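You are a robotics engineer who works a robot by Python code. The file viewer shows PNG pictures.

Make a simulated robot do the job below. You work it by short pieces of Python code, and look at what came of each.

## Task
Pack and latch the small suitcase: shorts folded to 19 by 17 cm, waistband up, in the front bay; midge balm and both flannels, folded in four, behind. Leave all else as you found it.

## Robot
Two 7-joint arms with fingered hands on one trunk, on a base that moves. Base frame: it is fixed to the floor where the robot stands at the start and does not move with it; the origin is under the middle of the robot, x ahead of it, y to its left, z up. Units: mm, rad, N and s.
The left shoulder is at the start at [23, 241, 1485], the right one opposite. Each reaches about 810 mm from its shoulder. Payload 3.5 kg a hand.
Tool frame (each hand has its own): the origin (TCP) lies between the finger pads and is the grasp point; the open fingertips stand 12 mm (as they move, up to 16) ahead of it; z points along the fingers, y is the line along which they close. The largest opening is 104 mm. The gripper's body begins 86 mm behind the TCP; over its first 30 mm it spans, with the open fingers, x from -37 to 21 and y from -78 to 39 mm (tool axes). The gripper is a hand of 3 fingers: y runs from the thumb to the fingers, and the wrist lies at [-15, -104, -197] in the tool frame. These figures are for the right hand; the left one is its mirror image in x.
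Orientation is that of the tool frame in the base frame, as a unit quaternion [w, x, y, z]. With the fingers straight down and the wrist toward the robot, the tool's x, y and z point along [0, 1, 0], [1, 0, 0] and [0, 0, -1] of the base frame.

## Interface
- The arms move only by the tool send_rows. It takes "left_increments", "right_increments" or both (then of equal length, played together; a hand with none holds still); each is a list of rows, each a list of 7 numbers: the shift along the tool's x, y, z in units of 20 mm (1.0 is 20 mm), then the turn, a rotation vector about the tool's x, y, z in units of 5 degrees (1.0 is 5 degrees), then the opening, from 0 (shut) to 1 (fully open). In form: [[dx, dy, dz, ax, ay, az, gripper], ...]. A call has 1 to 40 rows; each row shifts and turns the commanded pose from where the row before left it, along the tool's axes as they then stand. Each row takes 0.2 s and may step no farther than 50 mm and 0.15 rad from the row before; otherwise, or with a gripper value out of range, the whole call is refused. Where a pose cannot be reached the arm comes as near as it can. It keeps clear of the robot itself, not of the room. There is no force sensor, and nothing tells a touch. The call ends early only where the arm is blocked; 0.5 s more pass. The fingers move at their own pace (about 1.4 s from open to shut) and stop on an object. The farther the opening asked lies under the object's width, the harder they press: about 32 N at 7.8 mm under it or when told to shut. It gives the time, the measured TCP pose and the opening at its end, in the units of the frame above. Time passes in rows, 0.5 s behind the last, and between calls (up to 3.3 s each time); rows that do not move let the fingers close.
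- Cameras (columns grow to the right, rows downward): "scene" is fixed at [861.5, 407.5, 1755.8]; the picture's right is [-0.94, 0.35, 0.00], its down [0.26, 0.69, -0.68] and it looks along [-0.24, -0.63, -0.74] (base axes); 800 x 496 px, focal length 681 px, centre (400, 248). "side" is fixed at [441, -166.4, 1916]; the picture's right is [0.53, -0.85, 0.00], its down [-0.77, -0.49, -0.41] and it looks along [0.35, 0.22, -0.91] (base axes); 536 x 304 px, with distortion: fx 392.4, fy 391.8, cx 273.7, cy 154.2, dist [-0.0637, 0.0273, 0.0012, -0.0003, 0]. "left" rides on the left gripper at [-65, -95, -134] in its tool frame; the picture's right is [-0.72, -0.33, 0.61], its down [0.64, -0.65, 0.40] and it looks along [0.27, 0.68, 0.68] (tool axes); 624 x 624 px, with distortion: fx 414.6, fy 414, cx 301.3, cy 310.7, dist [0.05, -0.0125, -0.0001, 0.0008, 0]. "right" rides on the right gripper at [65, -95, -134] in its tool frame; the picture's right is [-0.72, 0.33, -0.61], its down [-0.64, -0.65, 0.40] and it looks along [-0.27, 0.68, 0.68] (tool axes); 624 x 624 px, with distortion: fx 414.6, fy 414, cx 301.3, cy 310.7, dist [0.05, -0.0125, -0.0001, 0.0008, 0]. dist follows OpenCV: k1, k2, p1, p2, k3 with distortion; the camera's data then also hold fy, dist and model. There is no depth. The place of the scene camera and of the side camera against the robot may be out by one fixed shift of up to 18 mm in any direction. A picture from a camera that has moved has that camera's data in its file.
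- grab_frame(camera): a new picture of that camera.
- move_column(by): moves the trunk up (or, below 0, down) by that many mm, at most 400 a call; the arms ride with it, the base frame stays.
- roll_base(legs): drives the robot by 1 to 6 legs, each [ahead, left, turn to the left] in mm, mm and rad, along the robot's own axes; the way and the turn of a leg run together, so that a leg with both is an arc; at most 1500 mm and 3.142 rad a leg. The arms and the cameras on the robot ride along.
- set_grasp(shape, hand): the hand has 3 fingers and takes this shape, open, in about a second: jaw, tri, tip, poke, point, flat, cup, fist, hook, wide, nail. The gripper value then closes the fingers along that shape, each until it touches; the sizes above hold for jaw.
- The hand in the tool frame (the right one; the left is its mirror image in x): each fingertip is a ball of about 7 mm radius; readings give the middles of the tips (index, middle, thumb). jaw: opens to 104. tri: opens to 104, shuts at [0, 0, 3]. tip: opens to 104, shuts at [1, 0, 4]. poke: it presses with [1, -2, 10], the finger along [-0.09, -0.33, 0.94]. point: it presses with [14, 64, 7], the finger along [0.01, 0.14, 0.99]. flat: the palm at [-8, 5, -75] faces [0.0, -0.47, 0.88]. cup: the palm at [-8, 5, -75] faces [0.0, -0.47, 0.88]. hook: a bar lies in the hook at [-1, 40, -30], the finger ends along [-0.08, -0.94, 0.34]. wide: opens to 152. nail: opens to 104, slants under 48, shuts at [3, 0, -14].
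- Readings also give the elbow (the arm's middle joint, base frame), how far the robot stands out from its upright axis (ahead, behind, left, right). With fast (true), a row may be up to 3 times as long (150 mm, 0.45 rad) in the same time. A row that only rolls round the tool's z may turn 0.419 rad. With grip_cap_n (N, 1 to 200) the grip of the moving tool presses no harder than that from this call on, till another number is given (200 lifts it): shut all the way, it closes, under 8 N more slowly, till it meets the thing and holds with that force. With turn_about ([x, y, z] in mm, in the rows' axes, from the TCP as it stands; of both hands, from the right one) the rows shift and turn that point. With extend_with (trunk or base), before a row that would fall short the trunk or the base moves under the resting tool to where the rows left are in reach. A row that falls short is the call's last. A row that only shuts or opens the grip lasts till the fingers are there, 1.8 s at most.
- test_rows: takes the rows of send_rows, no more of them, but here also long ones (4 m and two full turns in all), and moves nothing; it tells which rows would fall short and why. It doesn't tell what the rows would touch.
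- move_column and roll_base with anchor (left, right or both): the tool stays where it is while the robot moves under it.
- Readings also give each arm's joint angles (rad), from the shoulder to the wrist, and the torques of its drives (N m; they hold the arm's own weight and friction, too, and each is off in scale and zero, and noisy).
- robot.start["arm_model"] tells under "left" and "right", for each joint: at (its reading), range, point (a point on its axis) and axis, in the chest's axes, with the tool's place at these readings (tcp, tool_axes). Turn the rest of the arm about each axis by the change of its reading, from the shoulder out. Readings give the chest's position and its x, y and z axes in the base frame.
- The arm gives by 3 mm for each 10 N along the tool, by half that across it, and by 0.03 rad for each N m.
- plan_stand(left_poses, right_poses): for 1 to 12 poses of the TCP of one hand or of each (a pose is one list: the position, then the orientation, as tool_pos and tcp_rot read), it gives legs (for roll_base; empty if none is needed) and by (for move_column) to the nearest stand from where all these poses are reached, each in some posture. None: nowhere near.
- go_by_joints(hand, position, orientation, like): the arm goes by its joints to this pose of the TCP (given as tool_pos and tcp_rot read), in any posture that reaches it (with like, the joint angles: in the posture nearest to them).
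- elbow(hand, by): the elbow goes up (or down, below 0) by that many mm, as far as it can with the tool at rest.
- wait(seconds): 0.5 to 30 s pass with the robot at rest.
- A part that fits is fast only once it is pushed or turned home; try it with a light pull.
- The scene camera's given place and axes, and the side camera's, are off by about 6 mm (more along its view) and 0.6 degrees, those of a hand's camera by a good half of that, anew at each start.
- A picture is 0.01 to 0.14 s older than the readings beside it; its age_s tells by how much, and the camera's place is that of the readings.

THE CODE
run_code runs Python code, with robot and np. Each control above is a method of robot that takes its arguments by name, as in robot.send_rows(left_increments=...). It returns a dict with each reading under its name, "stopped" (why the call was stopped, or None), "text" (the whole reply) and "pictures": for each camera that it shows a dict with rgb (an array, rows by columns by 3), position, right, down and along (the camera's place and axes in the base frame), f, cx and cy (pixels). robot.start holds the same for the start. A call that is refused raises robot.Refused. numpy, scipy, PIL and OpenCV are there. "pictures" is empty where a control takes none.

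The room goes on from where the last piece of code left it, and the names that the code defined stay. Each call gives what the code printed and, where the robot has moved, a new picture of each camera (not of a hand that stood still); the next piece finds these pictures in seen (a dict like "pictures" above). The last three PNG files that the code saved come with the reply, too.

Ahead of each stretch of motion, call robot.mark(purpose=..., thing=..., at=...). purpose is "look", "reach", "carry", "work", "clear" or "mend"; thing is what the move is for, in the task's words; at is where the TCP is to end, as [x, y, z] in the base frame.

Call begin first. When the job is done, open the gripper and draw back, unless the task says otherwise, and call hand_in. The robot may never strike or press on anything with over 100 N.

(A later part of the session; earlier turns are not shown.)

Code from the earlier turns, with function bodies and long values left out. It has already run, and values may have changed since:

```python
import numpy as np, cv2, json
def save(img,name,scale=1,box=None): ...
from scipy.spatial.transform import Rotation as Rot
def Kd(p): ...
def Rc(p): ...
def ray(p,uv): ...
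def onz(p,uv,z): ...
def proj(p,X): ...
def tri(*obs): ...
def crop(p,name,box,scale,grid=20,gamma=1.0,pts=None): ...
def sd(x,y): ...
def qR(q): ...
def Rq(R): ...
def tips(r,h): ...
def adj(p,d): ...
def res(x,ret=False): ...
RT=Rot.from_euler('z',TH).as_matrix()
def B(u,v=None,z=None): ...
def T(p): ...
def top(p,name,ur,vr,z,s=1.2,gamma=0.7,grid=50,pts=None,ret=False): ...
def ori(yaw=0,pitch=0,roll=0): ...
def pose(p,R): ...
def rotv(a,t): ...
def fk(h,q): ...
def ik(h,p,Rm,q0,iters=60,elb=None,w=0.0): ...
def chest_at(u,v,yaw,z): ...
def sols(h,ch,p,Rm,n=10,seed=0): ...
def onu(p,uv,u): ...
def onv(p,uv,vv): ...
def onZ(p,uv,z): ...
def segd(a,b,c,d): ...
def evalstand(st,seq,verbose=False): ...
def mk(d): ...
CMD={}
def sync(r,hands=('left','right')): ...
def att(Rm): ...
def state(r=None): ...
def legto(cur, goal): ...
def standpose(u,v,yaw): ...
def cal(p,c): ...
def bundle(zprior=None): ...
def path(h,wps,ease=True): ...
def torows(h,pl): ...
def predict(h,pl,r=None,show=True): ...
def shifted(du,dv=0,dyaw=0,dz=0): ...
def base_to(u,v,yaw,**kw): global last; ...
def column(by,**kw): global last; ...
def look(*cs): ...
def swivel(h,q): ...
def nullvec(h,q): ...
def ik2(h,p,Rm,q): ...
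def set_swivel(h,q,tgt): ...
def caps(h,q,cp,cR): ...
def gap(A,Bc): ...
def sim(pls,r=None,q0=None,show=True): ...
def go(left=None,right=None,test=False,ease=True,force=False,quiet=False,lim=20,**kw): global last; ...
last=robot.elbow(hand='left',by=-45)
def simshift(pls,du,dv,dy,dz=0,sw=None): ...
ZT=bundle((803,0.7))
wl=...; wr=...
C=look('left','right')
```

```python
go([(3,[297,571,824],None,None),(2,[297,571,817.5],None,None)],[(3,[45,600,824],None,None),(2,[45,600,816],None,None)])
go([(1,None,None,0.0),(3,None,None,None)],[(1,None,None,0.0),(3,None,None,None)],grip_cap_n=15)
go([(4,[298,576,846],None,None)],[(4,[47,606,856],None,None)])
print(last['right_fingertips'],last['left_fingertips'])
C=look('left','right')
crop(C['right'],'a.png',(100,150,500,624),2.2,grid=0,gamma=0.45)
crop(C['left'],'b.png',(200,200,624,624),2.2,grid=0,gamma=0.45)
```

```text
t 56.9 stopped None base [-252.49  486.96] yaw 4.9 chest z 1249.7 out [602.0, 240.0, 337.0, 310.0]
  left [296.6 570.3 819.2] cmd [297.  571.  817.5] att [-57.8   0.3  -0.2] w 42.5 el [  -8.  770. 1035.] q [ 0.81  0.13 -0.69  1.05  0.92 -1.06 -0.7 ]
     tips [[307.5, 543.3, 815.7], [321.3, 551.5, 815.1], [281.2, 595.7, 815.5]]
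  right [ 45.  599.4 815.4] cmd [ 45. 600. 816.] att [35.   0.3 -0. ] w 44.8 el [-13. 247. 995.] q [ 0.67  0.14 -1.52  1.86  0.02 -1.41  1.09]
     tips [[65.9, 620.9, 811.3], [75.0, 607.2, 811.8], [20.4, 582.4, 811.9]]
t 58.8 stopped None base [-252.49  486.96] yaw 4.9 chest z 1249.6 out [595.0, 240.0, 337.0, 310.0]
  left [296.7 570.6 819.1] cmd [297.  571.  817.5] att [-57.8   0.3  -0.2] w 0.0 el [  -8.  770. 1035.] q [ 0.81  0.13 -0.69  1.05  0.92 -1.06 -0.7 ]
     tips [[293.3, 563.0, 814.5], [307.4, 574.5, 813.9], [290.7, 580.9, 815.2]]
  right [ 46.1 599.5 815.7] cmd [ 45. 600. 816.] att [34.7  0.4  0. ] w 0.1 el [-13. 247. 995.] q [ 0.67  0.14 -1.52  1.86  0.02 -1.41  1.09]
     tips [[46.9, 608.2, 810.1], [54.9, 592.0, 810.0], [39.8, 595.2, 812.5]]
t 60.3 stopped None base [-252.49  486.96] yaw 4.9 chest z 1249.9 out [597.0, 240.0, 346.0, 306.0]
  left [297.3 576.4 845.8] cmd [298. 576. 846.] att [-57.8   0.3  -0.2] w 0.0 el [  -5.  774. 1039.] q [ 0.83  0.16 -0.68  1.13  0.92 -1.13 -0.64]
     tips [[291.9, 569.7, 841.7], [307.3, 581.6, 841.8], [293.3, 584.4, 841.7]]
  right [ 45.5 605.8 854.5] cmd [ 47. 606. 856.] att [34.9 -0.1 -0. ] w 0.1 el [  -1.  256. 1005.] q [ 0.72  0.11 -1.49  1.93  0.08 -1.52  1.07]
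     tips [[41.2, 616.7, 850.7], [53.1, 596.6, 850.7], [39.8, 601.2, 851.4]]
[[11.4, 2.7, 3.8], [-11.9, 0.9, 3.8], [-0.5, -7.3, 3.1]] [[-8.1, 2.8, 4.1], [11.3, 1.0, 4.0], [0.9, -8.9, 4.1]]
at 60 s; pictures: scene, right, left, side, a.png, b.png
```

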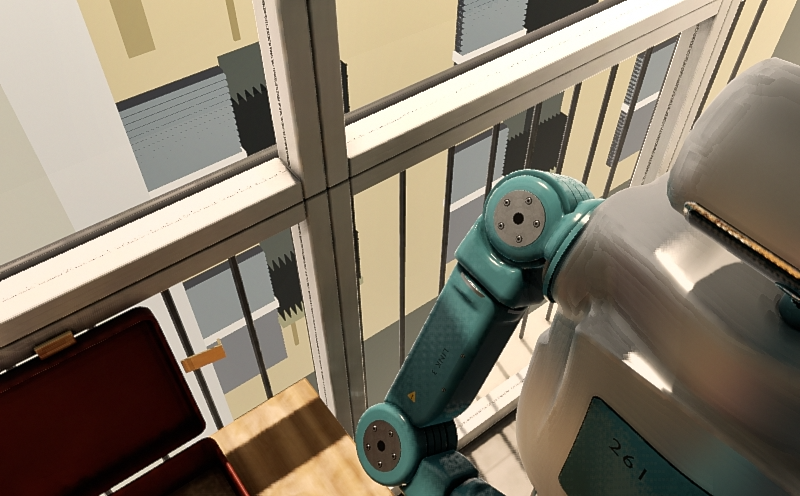

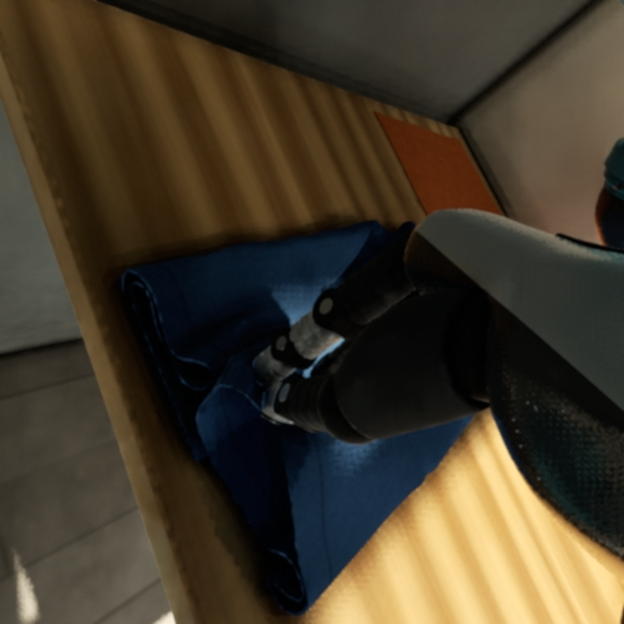

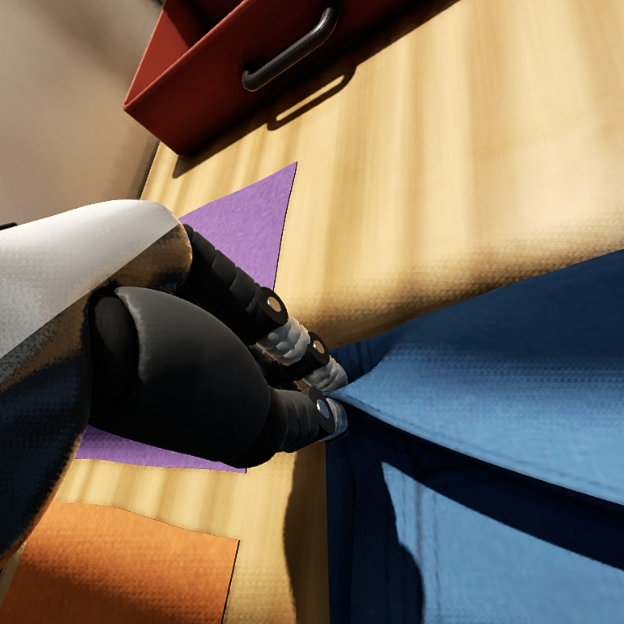

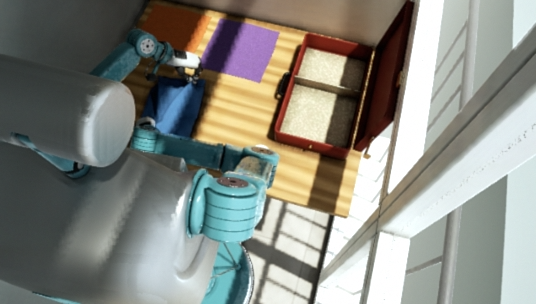

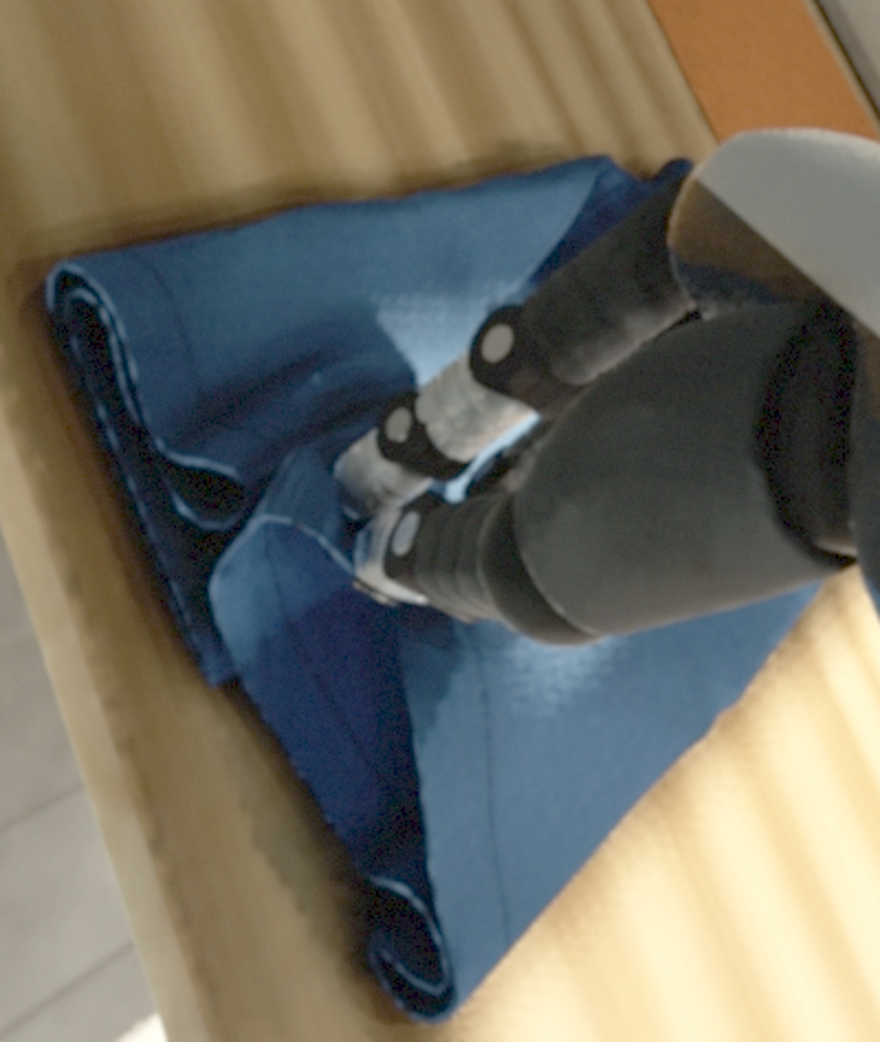

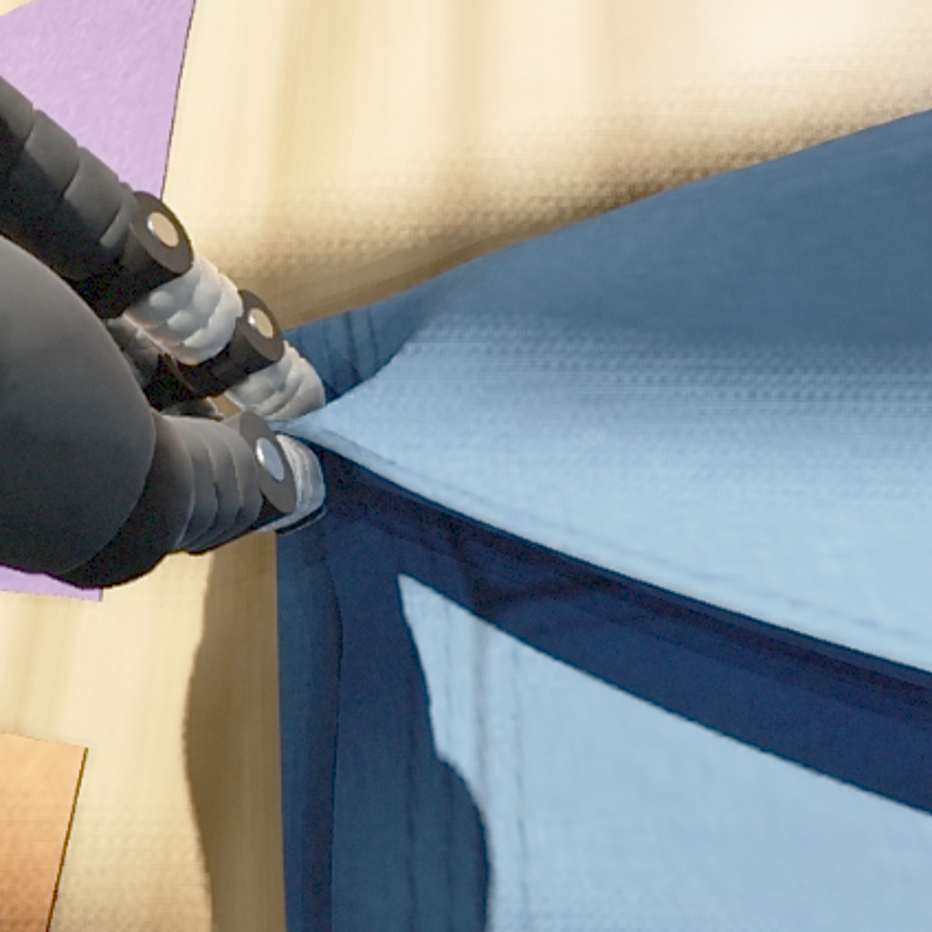

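```python
go([(2,[298,582,851],None,None),(3,[298,598,846],(-60,6),None),(3,[298,608,834],(-62,12),None)],[(2,[48,613,876],None,None),(3,[50,645,872],(40,0),None),(3,[50,652,840],(45,-5),None)])
print(last['right_fingertips'],last['left_fingertips'])
C=look('left','right','side')
top(C['right'],'c.png',(-10,300),(490,730),ZT+10,s=3,gamma=0.45,grid=20)
top(C['left'],'a.png',(160,360),(490,730),ZT+12,s=3,gamma=0.45,grid=20)
top(C['side'],'b.png',(0,360),(480,740),ZT+10,s=2.5,gamma=0.55,grid=20)
```

```text
t 62.4 stopped None base [-252.49  486.96] yaw 4.9 chest z 1250.0 out [593.0, 240.0, 371.0, 295.0]
  left [296.5 609.6 833.5] cmd [298. 608. 834.] att [-62.1  11.9  -0.1] w 0.0 el [ -29.  802. 1024.] q [ 0.73  0.25 -0.55  1.11  1.19 -1.04 -1.  ]
     tips [[291.1, 602.6, 830.1], [307.4, 613.3, 829.8], [293.6, 616.9, 827.7]]
  right [ 50.3 651.7 839. ] cmd [ 50. 652. 840.] att [44.8 -5.   0.1] w 0.1 el [   8.  300. 1017.] q [ 0.78 -0.03 -1.47  1.69  0.27 -1.39  0.89]
     tips [[43.9, 661.4, 835.0], [59.0, 643.6, 835.1], [45.2, 646.0, 836.5]]
[[11.4, 2.7, 3.8], [-11.9, 0.9, 3.8], [-0.5, -7.3, 3.1]] [[-8.1, 2.8, 4.1], [11.3, 1.0, 4.0], [0.9, -8.9, 4.1]]
at 62 s; pictures: scene, right, left, side, c.png, a.png, b.png
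```

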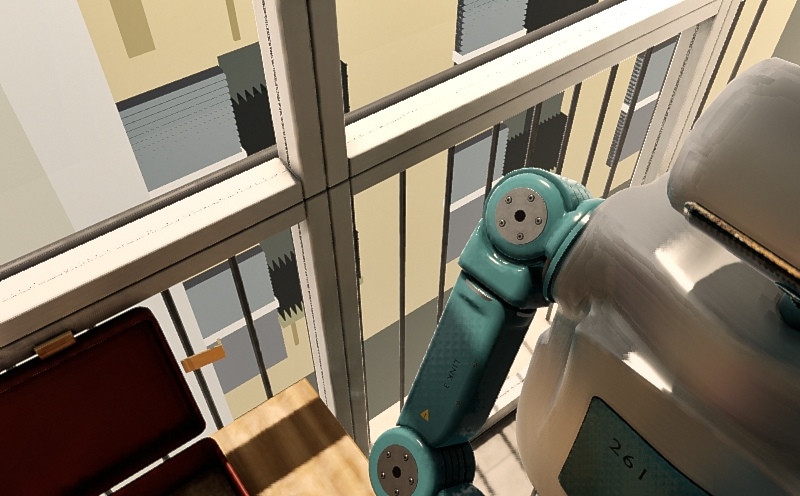

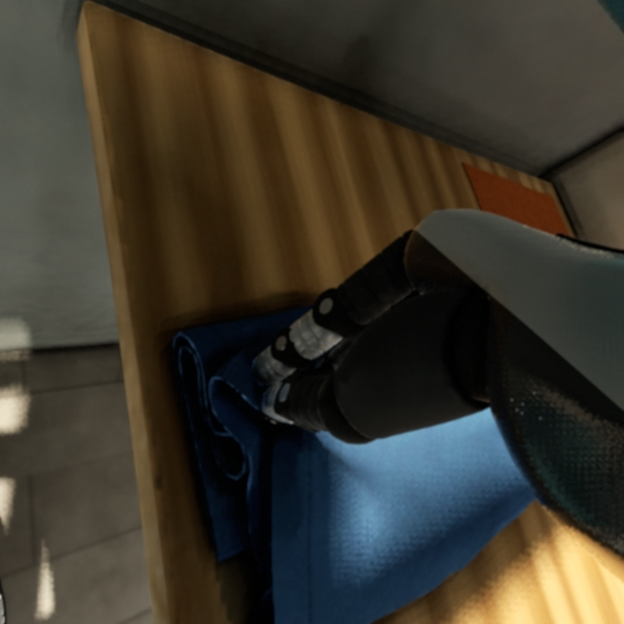

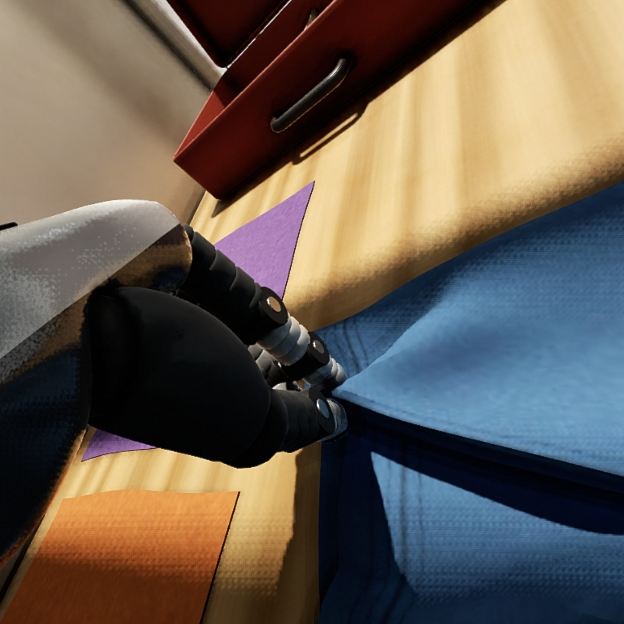

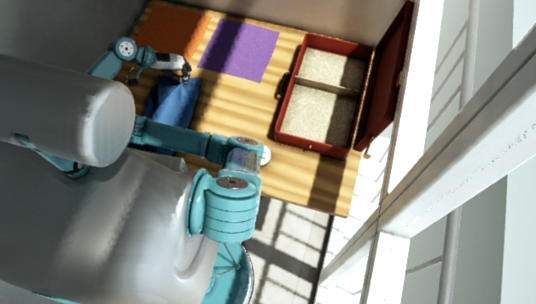

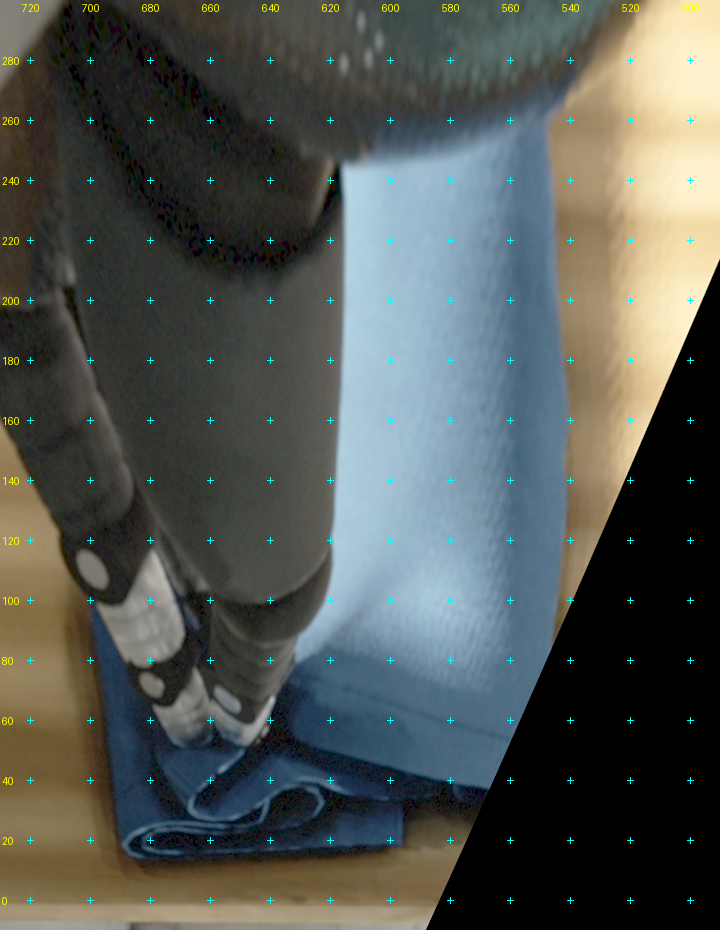

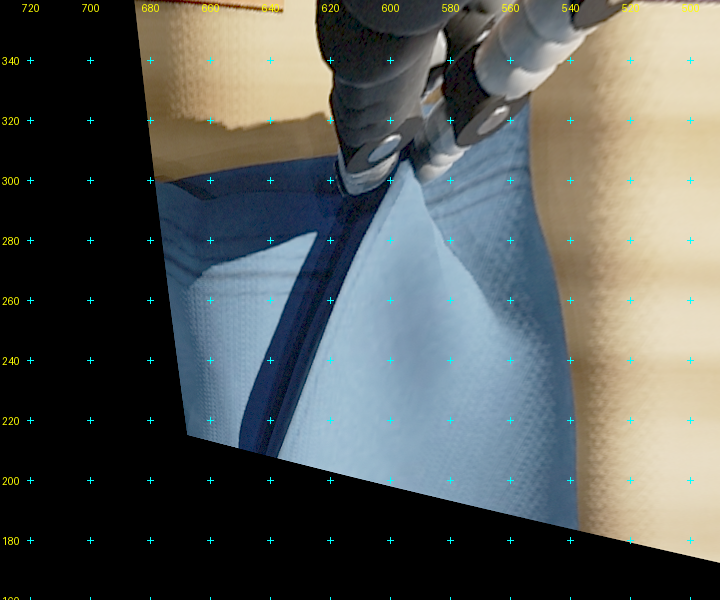

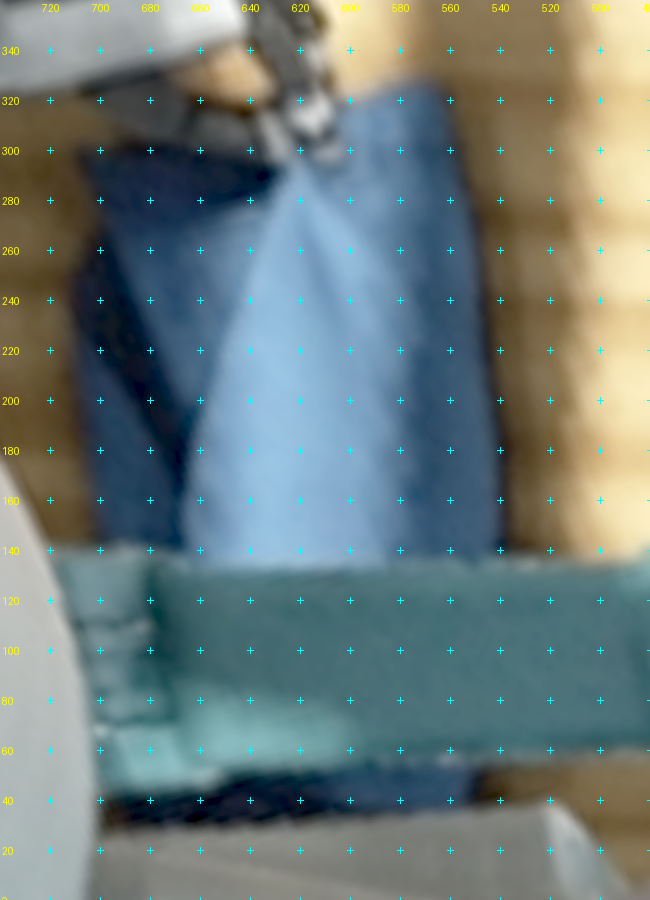

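```python
go([(3,[297,598,826],None,None),(2,[297,598,826],None,0.25),(1,None,None,None),(2,[297,606,836],None,None),(4,[318,606,880],(-50,0),0.45)],
   [(3,[42,634,829],None,None),(2,[42,634,829],None,0.25),(1,None,None,None),(2,[40,632,842],None,None),(4,[70,600,900],(45,0),0.45)])
C=look('left','right','side')
top(C['right'],'c.png',(-10,340),(490,730),ZT+10,s=3,gamma=0.45,grid=20)
top(C['left'],'a.png',(160,360),(490,730),ZT+12,s=3,gamma=0.45,grid=20)
top(C['side'],'b.png',(0,360),(480,740),ZT+10,s=2.5,gamma=0.55,grid=20)
```

```text
t 66.2 stopped None base [-252.49  486.96] yaw 4.9 chest z 1249.8 out [633.0, 240.0, 362.0, 326.0]
  left [316.1 606.  879.6] cmd [318. 606. 880.] att [-50.    0.4   0. ] w 45.3 el [   1.  796. 1047.] q [ 0.86  0.21 -0.64  1.21  0.87 -1.17 -0.49]
     tips [[330.7, 579.3, 875.9], [343.3, 589.3, 875.8], [295.3, 629.6, 876.4]]
  right [ 70.2 597.7 899.8] cmd [ 70. 600. 900.] att [44.8 -0.3 -0.1] w 46.2 el [  33.  245. 1031.] q [ 0.84  0.17 -1.4   2.01  0.3  -1.49  0.89]
     tips [[86.6, 623.2, 895.1], [99.3, 612.0, 895.4], [47.5, 575.7, 896.7]]
at 66 s; pictures: scene, right, left, side, c.png, a.png, b.png
```

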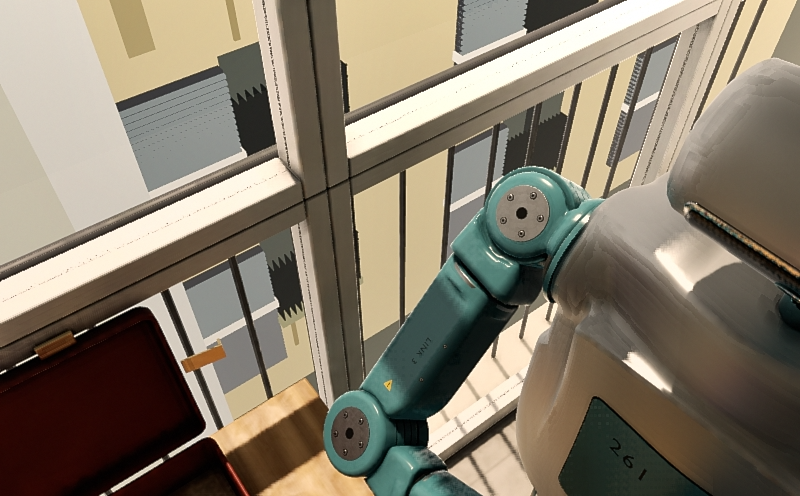

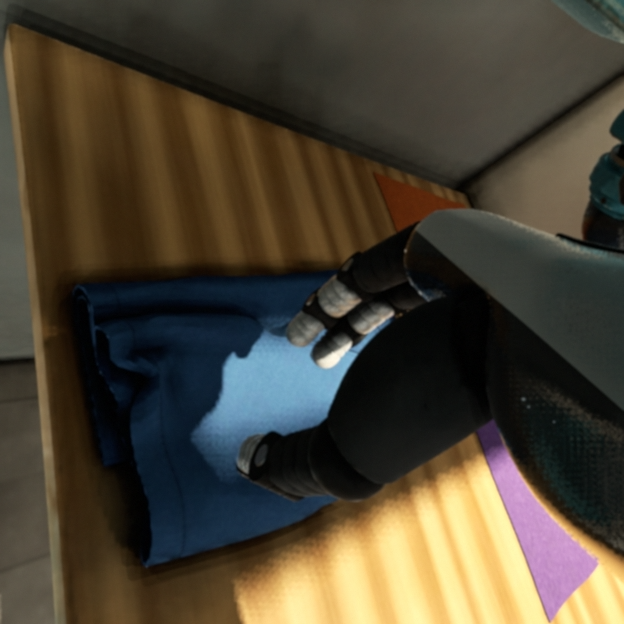

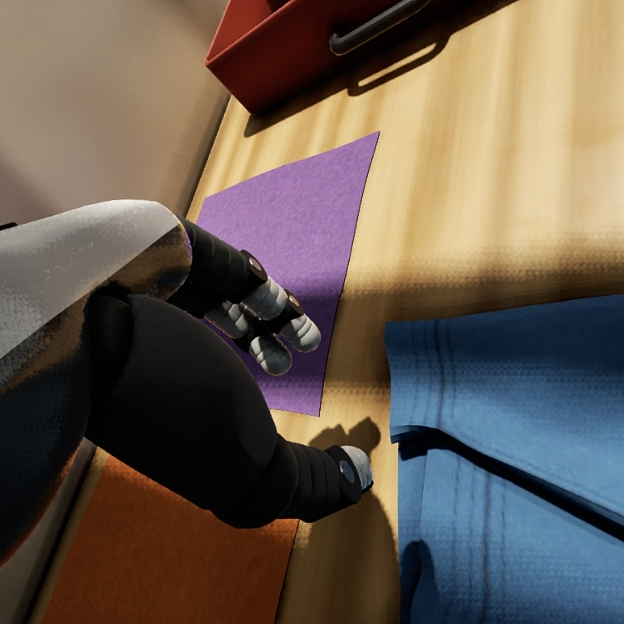

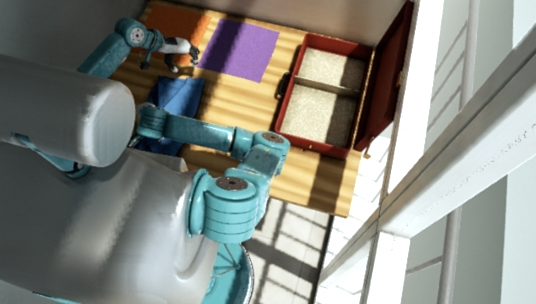

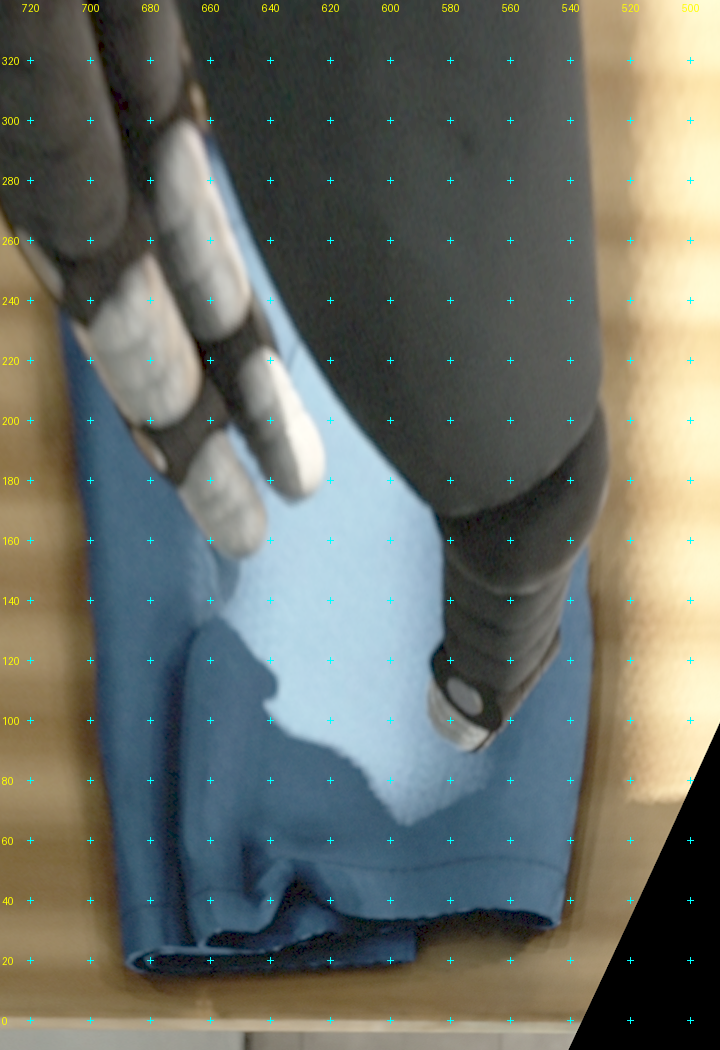

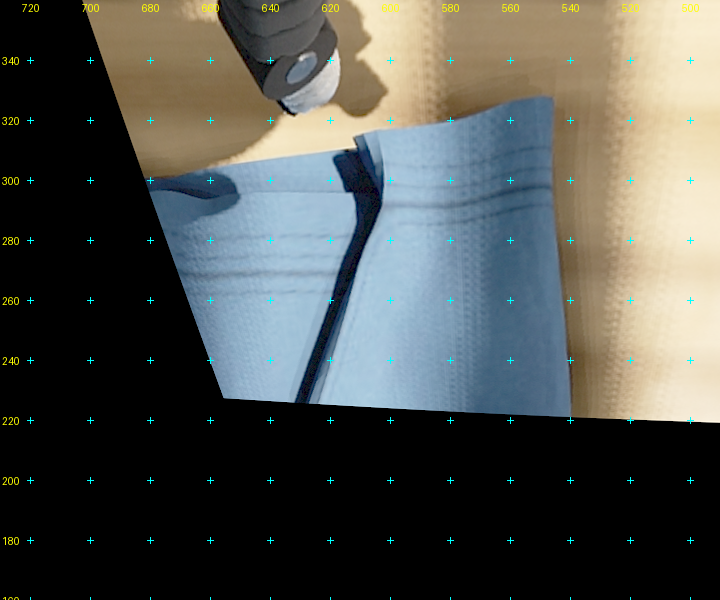

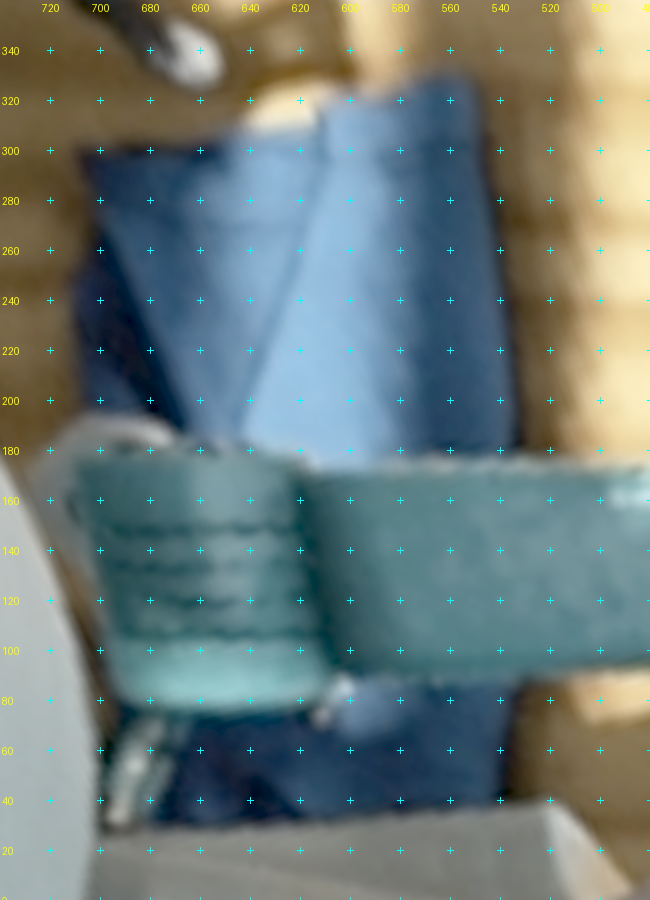

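```python
def teststand(du,dv,dy,wl=None,wr=None,sw=None,show=True):
    x,y,hd=last['robot x, y, heading'];c=np.array([x,y,0]);Rz=Rot.from_euler('z',dy,degrees=True).as_matrix();d=RT@[du,dv,0]
    pls={h:path(h,w) for h,w in (('left',wl),('right',wr)) if w}; args={}
    n=max(len(p) for p in pls.values())
    for h,pl in pls.items():
        pl=pl+[pl[-1]]*(n-len(pl)); p,Rm,g=CMD[h]; rows=[]
        for pn,Rn,gn in pl:
            pn=Rz.T@(pn-d-c)+c;Rn=Rz.T@Rn
            rows.append([*map(float,Rm.T@(pn-p)/20),*map(float,np.degrees(Rot.from_matrix(Rm.T@Rn).as_rotvec())/5),float(gn)]);p,Rm=pn,Rn
        args[h+'_increments']=rows
    t=robot.test_rows(**args)['text'].split('\nleft fingertips')[0].split('\nright fingertips')[0]
    s=simshift(pls,du,dv,dy,0,sw); print('   TEST:',t[:330]); return s
wl=[(4,[292,672,850],(-22,-4),0.5),(2,[292,672,815],None,None),(3,[265,670,880],None,None),(3,[170,662,935],None,None),(3,[80,655,895],(-28,5),None),(3,[45,652,845],(-32,12),None)]
wr=[(6,[308,572,850],(32,-4),0.5),(1,[308,572,815],None,None),(2,[280,570,880],None,None),(3,[180,563,935],None,None),(3,[90,557,895],(34,5),None),(3,[53,554,845],(36,12),None)]
for a in [(0,0,0),(-20,-20,5),(-30,-40,10),(-40,-20,5),(-30,-60,15)]:
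    teststand(*a,wl,wr,sw={'left':15})
```

```text
0 0 0 0
 sim {'wall': 22.0, 'win': 146.0, 'back': 276.0, 'gap': 9.0, 'mg': 0.1, 'low': 874.0}
    left end el [-336.  817.  981.] wr [ -68.  741. 1016.] [-0.38  0.35 -0.19  2.35  0.45 -0.97 -0.31] swivel 22.0
    right end el [   1.  183. 1015.] wr [ -54.  458. 1016.] [ 0.75  0.36 -1.67  2.11 -0.18 -1.35  1.25] swivel 59.0
   TEST: every row is in reach
-20 -20 5 0
 sim {'wall': 29.0, 'win': 147.0, 'back': 276.0, 'gap': 9.0, 'mg': 0.22, 'low': 874.0}
    left end el [-336.  810.  971.] wr [ -68.  741. 1016.] [-0.2   0.4  -0.25  2.24  0.55 -1.01 -0.32] swivel 26.0
    right end el [   2.  184. 1013.] wr [ -54.  458. 1016.] [ 0.73  0.37 -1.59  2.08 -0.18 -1.36  1.25] swivel 58.0
   TEST: every row is in reach
-30 -40 10 0
 sim {'wall': -8.0, 'win': 148.0, 'back': 276.0, 'gap': 9.0, 'mg': 0.27, 'low': 874.0}
    left end el [-326.  847.  991.] wr [ -68.  741. 1016.] [ 0.03  0.6  -0.49  2.15  0.61 -0.9  -0.15] swivel 42.0
    right end el [   8.  185. 1007.] wr [ -54.  458. 1016.] [ 0.69  0.38 -1.52  2.06 -0.19 -1.39  1.25] swivel 55.0
   TEST: every row is in reach
-40 -20 5 0
 sim {'wall': 8.0, 'win': 145.0, 'back': 276.0, 'gap': 9.0, 'mg': 0.28, 'low': 874.0}
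    left end el [-330.  831.  974.] wr [ -68.  741. 1016.] [-0.1   0.47 -0.33  2.19  0.54 -0.98 -0.22] swivel 31.0
    right end el [  -4.  182. 1024.] wr [ -54.  458. 1016.] [ 0.79  0.38 -1.6   2.04 -0.12 -1.32  1.27] swivel 62.0
   TEST: every row is in reach
-30 -60 15 0
 sim {'wall': -32.0, 'win': 154.0, 'back': 276.0, 'gap': 13.0, 'mg': -4.86, 'low': 815.0}
    left end el [ -86.  762. 1073.] wr [103. 877. 901.] [ 1.01  0.12 -1.18  0.06  2.32 -1.38 -1.66] swivel -109.0
    right end el [  29.  191. 1006.] wr [ -54.  458. 1016.] [ 0.68  0.38 -1.51  2.06 -0.21 -1.45  1.3 ] swivel 55.0
   TEST: left hand would fall short: row 1 (row 1: the arm is stretched; short by 12.0 mm and 0.017 rad; another posture of the arm reaches the last pose; with extend_with the robot looks for a place from which the rows are in reach)
at 66 s; pictures: scene, side
```

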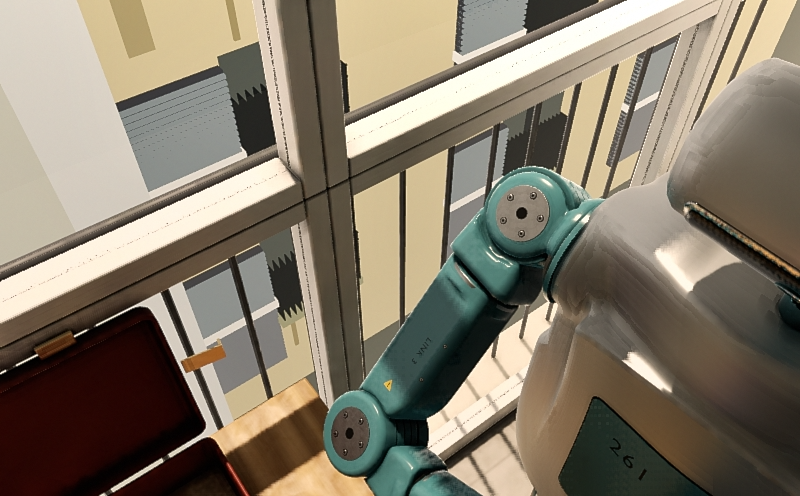

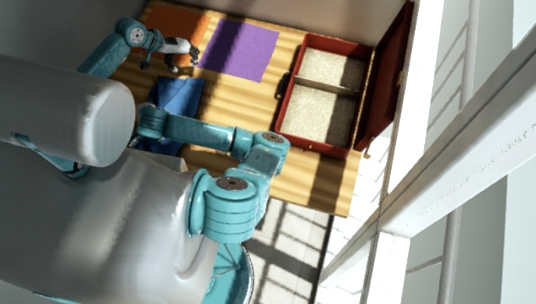

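```python
wl=[(4,[292,670,850],(-18,-4),0.5),(2,[292,670,815],None,None),(3,[265,668,880],None,None),(3,[170,660,935],None,None),(3,[80,653,895],(-18,3),None),(3,[45,650,845],(-18,8),None)]
wr=[(6,[308,570,850],(38,-4),0.5),(1,[308,570,815],None,None),(2,[280,568,880],None,None),(3,[180,561,935],None,None),(3,[90,555,895],(40,5),None),(3,[53,552,845],(42,12),None)]
for a in [(0,-50,0),(-10,-60,2),(0,-75,3),(0,-90,5)]:
    teststand(*a,wl,wr)
```

```text
0 -50 0 0
 sim {'wall': -31.0, 'win': 138.0, 'back': 277.0, 'gap': 11.0, 'mg': 0.08, 'low': 874.0}
    left end el [-304.  865. 1024.] wr [ -75.  705. 1026.] [-0.31  0.73 -0.37  2.39  0.15 -0.93  0.42] swivel 50.0
    right end el [  29.  175. 1031.] wr [ -43.  445. 1016.] [ 0.88  0.23 -1.74  1.99 -0.08 -1.29  1.28] swivel 65.0
   TEST: every row is in reach
-10 -60 2 0
 sim {'wall': -23.0, 'win': 138.0, 'back': 277.0, 'gap': 11.0, 'mg': 0.13, 'low': 874.0}
    left end el [-310.  857. 1021.] wr [ -75.  705. 1026.] [-0.22  0.74 -0.39  2.34  0.22 -0.94  0.39] swivel 50.0
    right end el [  29.  175. 1032.] wr [ -43.  445. 1016.] [ 0.88  0.23 -1.72  1.96 -0.07 -1.28  1.28] swivel 65.0
   TEST: every row is in reach
0 -75 3 0
 sim {'wall': -15.0, 'win': 143.0, 'back': 277.0, 'gap': 11.0, 'mg': 0.13, 'low': 874.0}
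    left end el [-316.  846. 1028.] wr [ -75.  705. 1026.] [-0.27  0.76 -0.34  2.35  0.27 -0.9   0.34] swivel 53.0
    right end el [  46.  180. 1034.] wr [ -43.  445. 1016.] [ 0.9   0.18 -1.76  1.94 -0.07 -1.32  1.34] swivel 66.0
   TEST: every row is in reach
0 -90 5 0
 sim {'wall': -4.0, 'win': 138.0, 'back': 277.0, 'gap': 11.0, 'mg': 0.16, 'low': 874.0}
    left end el [-322.  835. 1030.] wr [ -75.  705. 1026.] [-0.23  0.78 -0.33  2.32  0.35 -0.88  0.29] swivel 55.0
    right end el [  57.  185. 1039.] wr [ -43.  445. 1016.] [ 0.92  0.15 -1.77  1.92 -0.06 -1.35  1.38] swivel 67.0
   TEST: every row is in reach
at 66 s; pictures: scene, side
```

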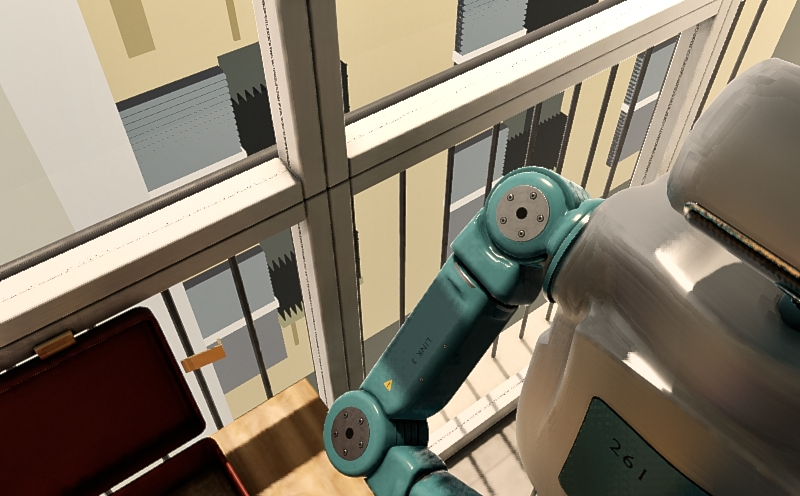

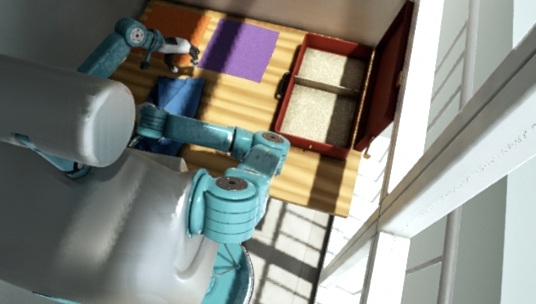

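```python
wl=[(8,[400,740,925],(-12,0),0.45)]
wr=[(3,[130,590,900],(35,0),0.55),(5,[298,602,850],(8,-6),0.55),(3,[298,602,814],None,None),(3,[275,601,875],None,None),(3,[185,595,925],(8,2),None),(3,[105,589,895],(6,12),None),(3,[74,587,845],(5,22),None),(3,[40,585,850],(5,22),None)]
go(wl,wr,test=True)
```

```text
right hand would fall short: row 21, 22, 23, 24, 25, 26 (row 21: the arm would meet the robot's body; short by 4.0 mm and 0.017 rad; the last pose is in reach with the trunk moved by 100.0 mm; with extend_with the robot looks for a place from which the rows are in reach)
 sim {'wall': 27.0, 'win': 206.0, 'back': 185.0, 'gap': 51.0, 'mg': 0.09, 'low': 873.0}
    left end el [  25.  812. 1092.] wr [ 301.  776. 1122.] [ 1.03  0.26 -0.52  0.98  0.59 -1.12 -0.03] swivel 33.0
    right end el [-24. 296. 993.] wr [-129.  555.  994.] [ 0.68 -0.02 -1.82  1.82 -0.45 -1.92  1.68] swivel 51.0
at 66 s; pictures: scene, side
```

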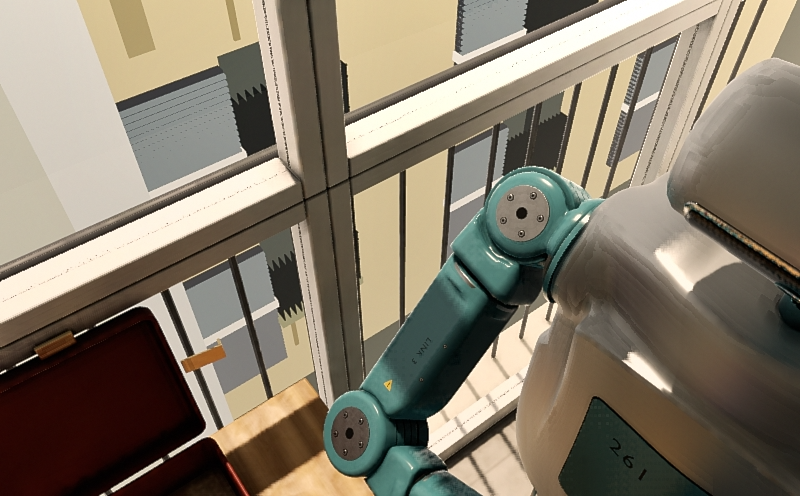

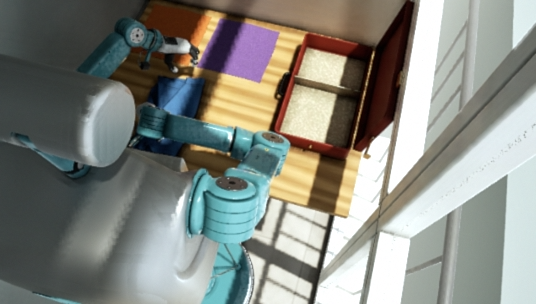

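```python
wl=[(8,[410,735,925],(-12,0),0.45)]
wr=[(3,[130,590,900],(35,0),0.55),(5,[298,602,850],(8,-6),0.55),(3,[298,602,814],None,None),(3,[275,601,875],None,None),(3,[185,595,925],(10,0),None),(3,[105,589,895],(15,6),None),(3,[74,587,845],(20,12),None),(3,[48,582,850],(30,8),None)]
go(wl,wr,test=True)
```

```text
right hand would fall short: row 24, 25, 26 (row 24: the arm would meet the robot's body; short by 8.0 mm and 0.052 rad; the last pose is in reach with the trunk moved by 50.0 mm; with extend_with the robot looks for a place from which the rows are in reach)
 sim {'wall': 35.0, 'win': 206.0, 'back': 175.0, 'gap': 52.0, 'mg': 0.19, 'low': 873.0}
    left end el [  33.  802. 1102.] wr [ 311.  771. 1122.] [ 1.07  0.22 -0.53  0.89  0.59 -1.09 -0.05] swivel 33.0
    right end el [  51.  247. 1054.] wr [ -58.  503. 1031.] [ 0.99  0.16 -1.85  2.02  0.03 -1.53  1.54] swivel 72.0
at 66 s; pictures: scene, side
```

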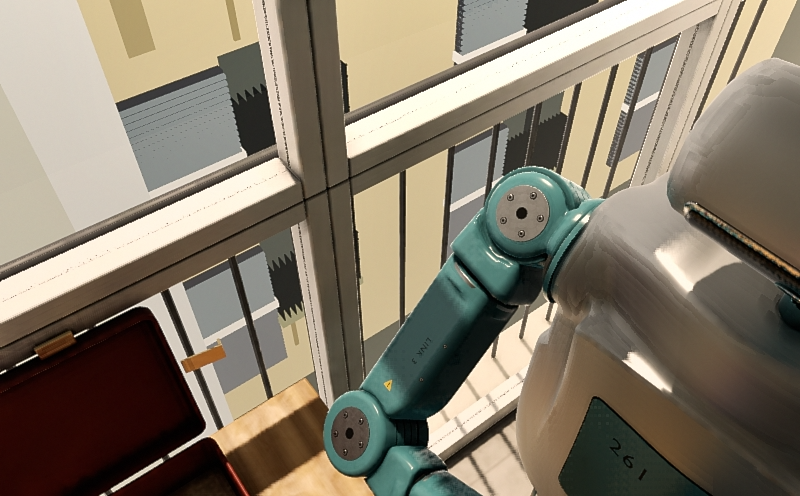

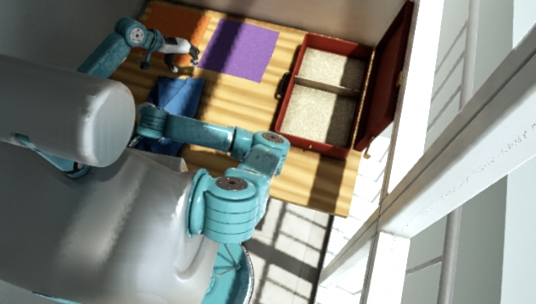

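```python
robot.mark(purpose='reach',thing='shorts',at=B([298,602,814]).tolist())
go(wl,[(3,[130,590,900],(35,0),0.55),(6,[298,602,848],(8,-6),0.55)])
C=look('right','left')
top(C['right'],'c.png',(180,380),(500,740),ZT+8,s=3.5,gamma=0.45,grid=20,pts=T(tips(last,'right')))
```

```text
t 68.5 stopped None base [-252.49  486.96] yaw 4.9 chest z 1250.5 out [750.0, 240.0, 364.0, 301.0]
  left [408.4 734.  923.4] cmd [410. 735. 925.] att [-12.    0.1  -0.2] w 45.3 el [  34.  802. 1100.] q [ 1.06  0.23 -0.53  0.9   0.59 -1.09 -0.05]
     tips [[436.3, 721.9, 919.6], [440.0, 737.6, 919.4], [377.4, 739.8, 920.4]]
  right [297.7 599.7 847.8] cmd [298. 602. 848.] att [ 8.3 -6.2 -0. ] w 56.2 el [  70.  342. 1104.] q [ 1.13 -0.15 -1.34  0.87  0.5  -1.16  1.06]
     tips [[332.0, 610.7, 839.7], [334.4, 593.7, 839.9], [262.6, 594.4, 849.1]]
at 69 s; pictures: scene, right, left, side, c.png
```

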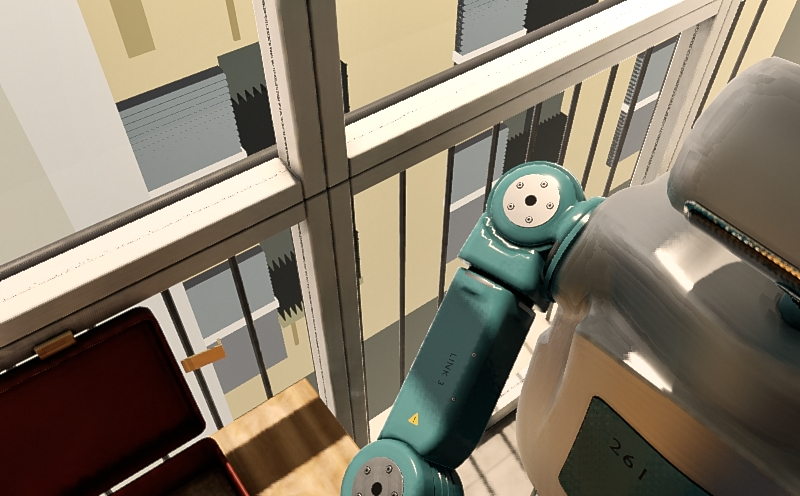

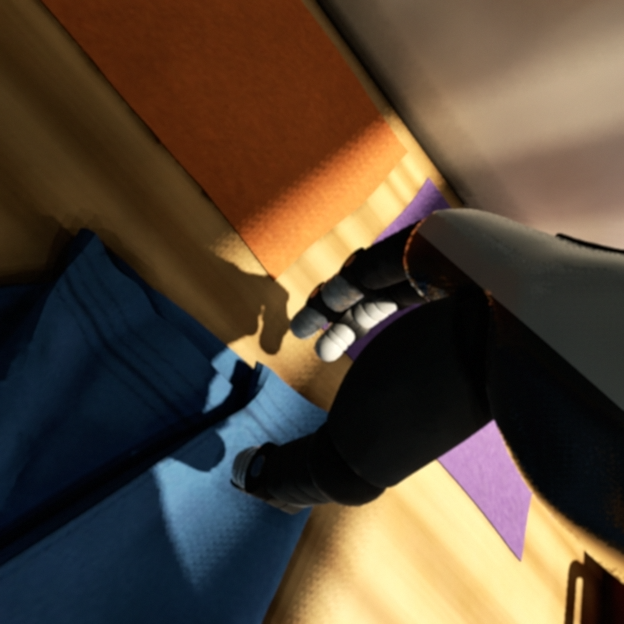

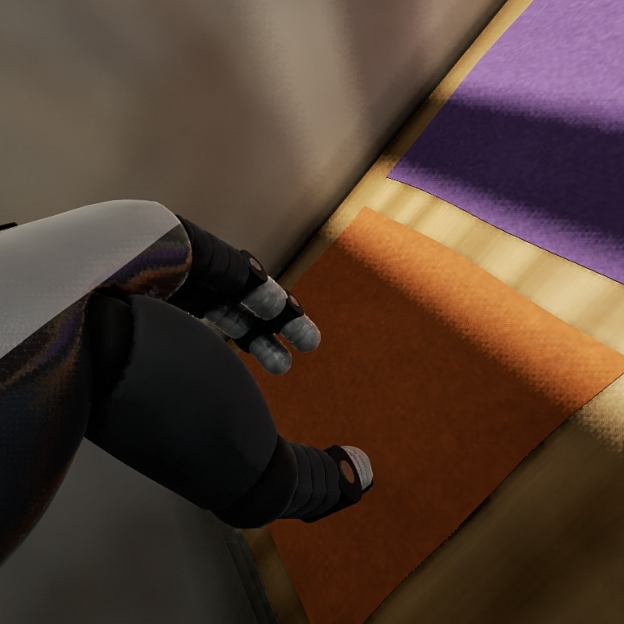

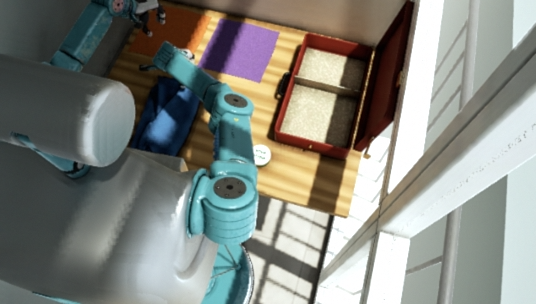

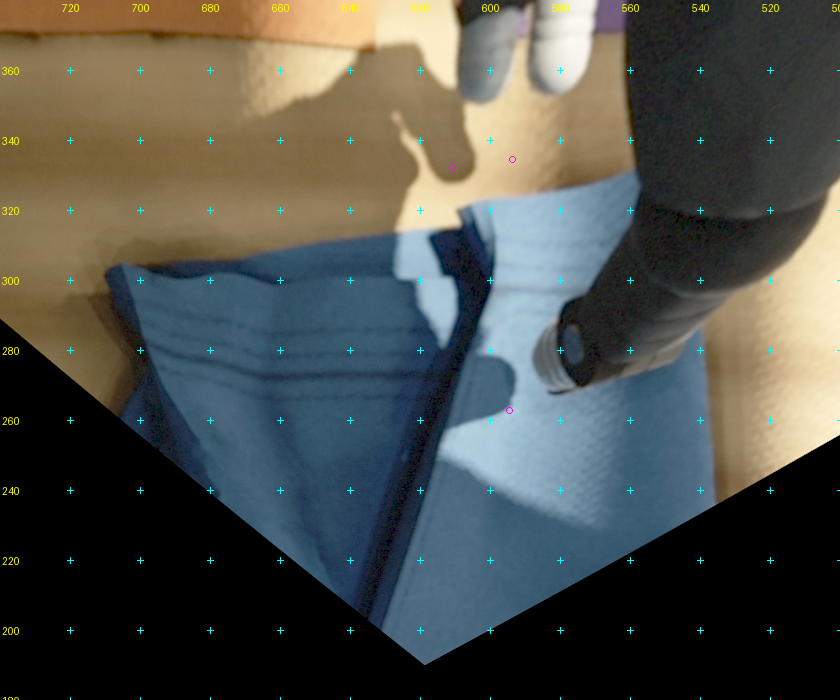

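```python
go(None,[(3,[299,599,824],None,None),(2,[299,599,814.5],None,None)])
robot.mark(purpose='work',thing='shorts',at=B([74,585,845]).tolist())
go(None,[(1,None,None,0.0),(1,None,(8,-3),None),(2,None,None,None)],grip_cap_n=20)
go(None,[(4,[280,598,870],(8,0),None)])
print(last['right_fingertips'])
C=look('right','side')
crop(C['right'],'a.png',(0,150,450,624),2.2,grid=0,gamma=0.45)
```

```text
t 69.8 stopped None base [-252.49  486.96] yaw 4.9 chest z 1249.6 out [749.0, 240.0, 364.0, 302.0]
  left [407.9 734.1 923.7] cmd [410. 735. 925.] att [-12.    0.1  -0.1] w 45.3 el [  33.  804. 1098.] q [ 1.06  0.23 -0.53  0.91  0.59 -1.09 -0.05]
     tips [[435.8, 722.0, 919.8], [439.5, 737.7, 919.7], [376.9, 739.9, 920.7]]
  right [299.2 599.5 815.6] cmd [299.  599.  814.5] att [ 7.9 -5.8 -0.1] w 55.6 el [  63.  352. 1103.] q [ 1.15 -0.18 -1.51  0.75  0.6  -1.02  1.13]
     tips [[331.5, 610.2, 808.1], [335.9, 593.2, 808.0], [264.1, 594.5, 816.6]]
t 72.0 stopped None base [-252.49  486.96] yaw 4.9 chest z 1249.5 out [749.0, 240.0, 364.0, 301.0]
  left [407.9 734.3 923.4] cmd [410. 735. 925.] att [-12.    0.1  -0.2] w 45.3 el [  33.  804. 1098.] q [ 1.06  0.23 -0.53  0.91  0.59 -1.09 -0.05]
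     tips [[435.8, 722.2, 919.6], [439.6, 737.8, 919.4], [377.0, 740.1, 920.4]]
  right [298.7 600.  813.1] cmd [299.  599.  814.5] att [ 8.  -3.2 -0.1] w 15.8 el [  67.  345. 1103.] q [ 1.14 -0.16 -1.53  0.81  0.53 -1.03  1.2 ]
     tips [[310.7, 607.7, 808.1], [310.2, 591.2, 807.9], [276.5, 596.3, 810.4]]
t 73.4 stopped None base [-252.49  486.96] yaw 4.9 chest z 1249.5 out [750.0, 240.0, 364.0, 295.0]
  left [408.2 734.3 923.3] cmd [410. 735. 925.] att [-12.    0.1  -0.2] w 45.3 el [  33.  804. 1098.] q [ 1.06  0.23 -0.53  0.91  0.59 -1.09 -0.05]
     tips [[436.1, 722.2, 919.5], [439.8, 737.9, 919.3], [377.2, 740.1, 920.3]]
  right [280.3 598.8 868.9] cmd [280. 598. 870.] att [ 8.  -0.1  0.2] w 0.0 el [  86.  309. 1111.] q [ 1.18 -0.03 -1.5   1.18  0.47 -1.24  1.31]
     tips [[279.1, 604.6, 865.5], [279.1, 590.5, 865.0], [265.9, 597.5, 865.5]]
[[5.9, -0.4, 3.4], [-8.1, -2.4, 3.9], [0.7, -14.5, 3.4]]
at 73 s; pictures: scene, right, side, a.png
```

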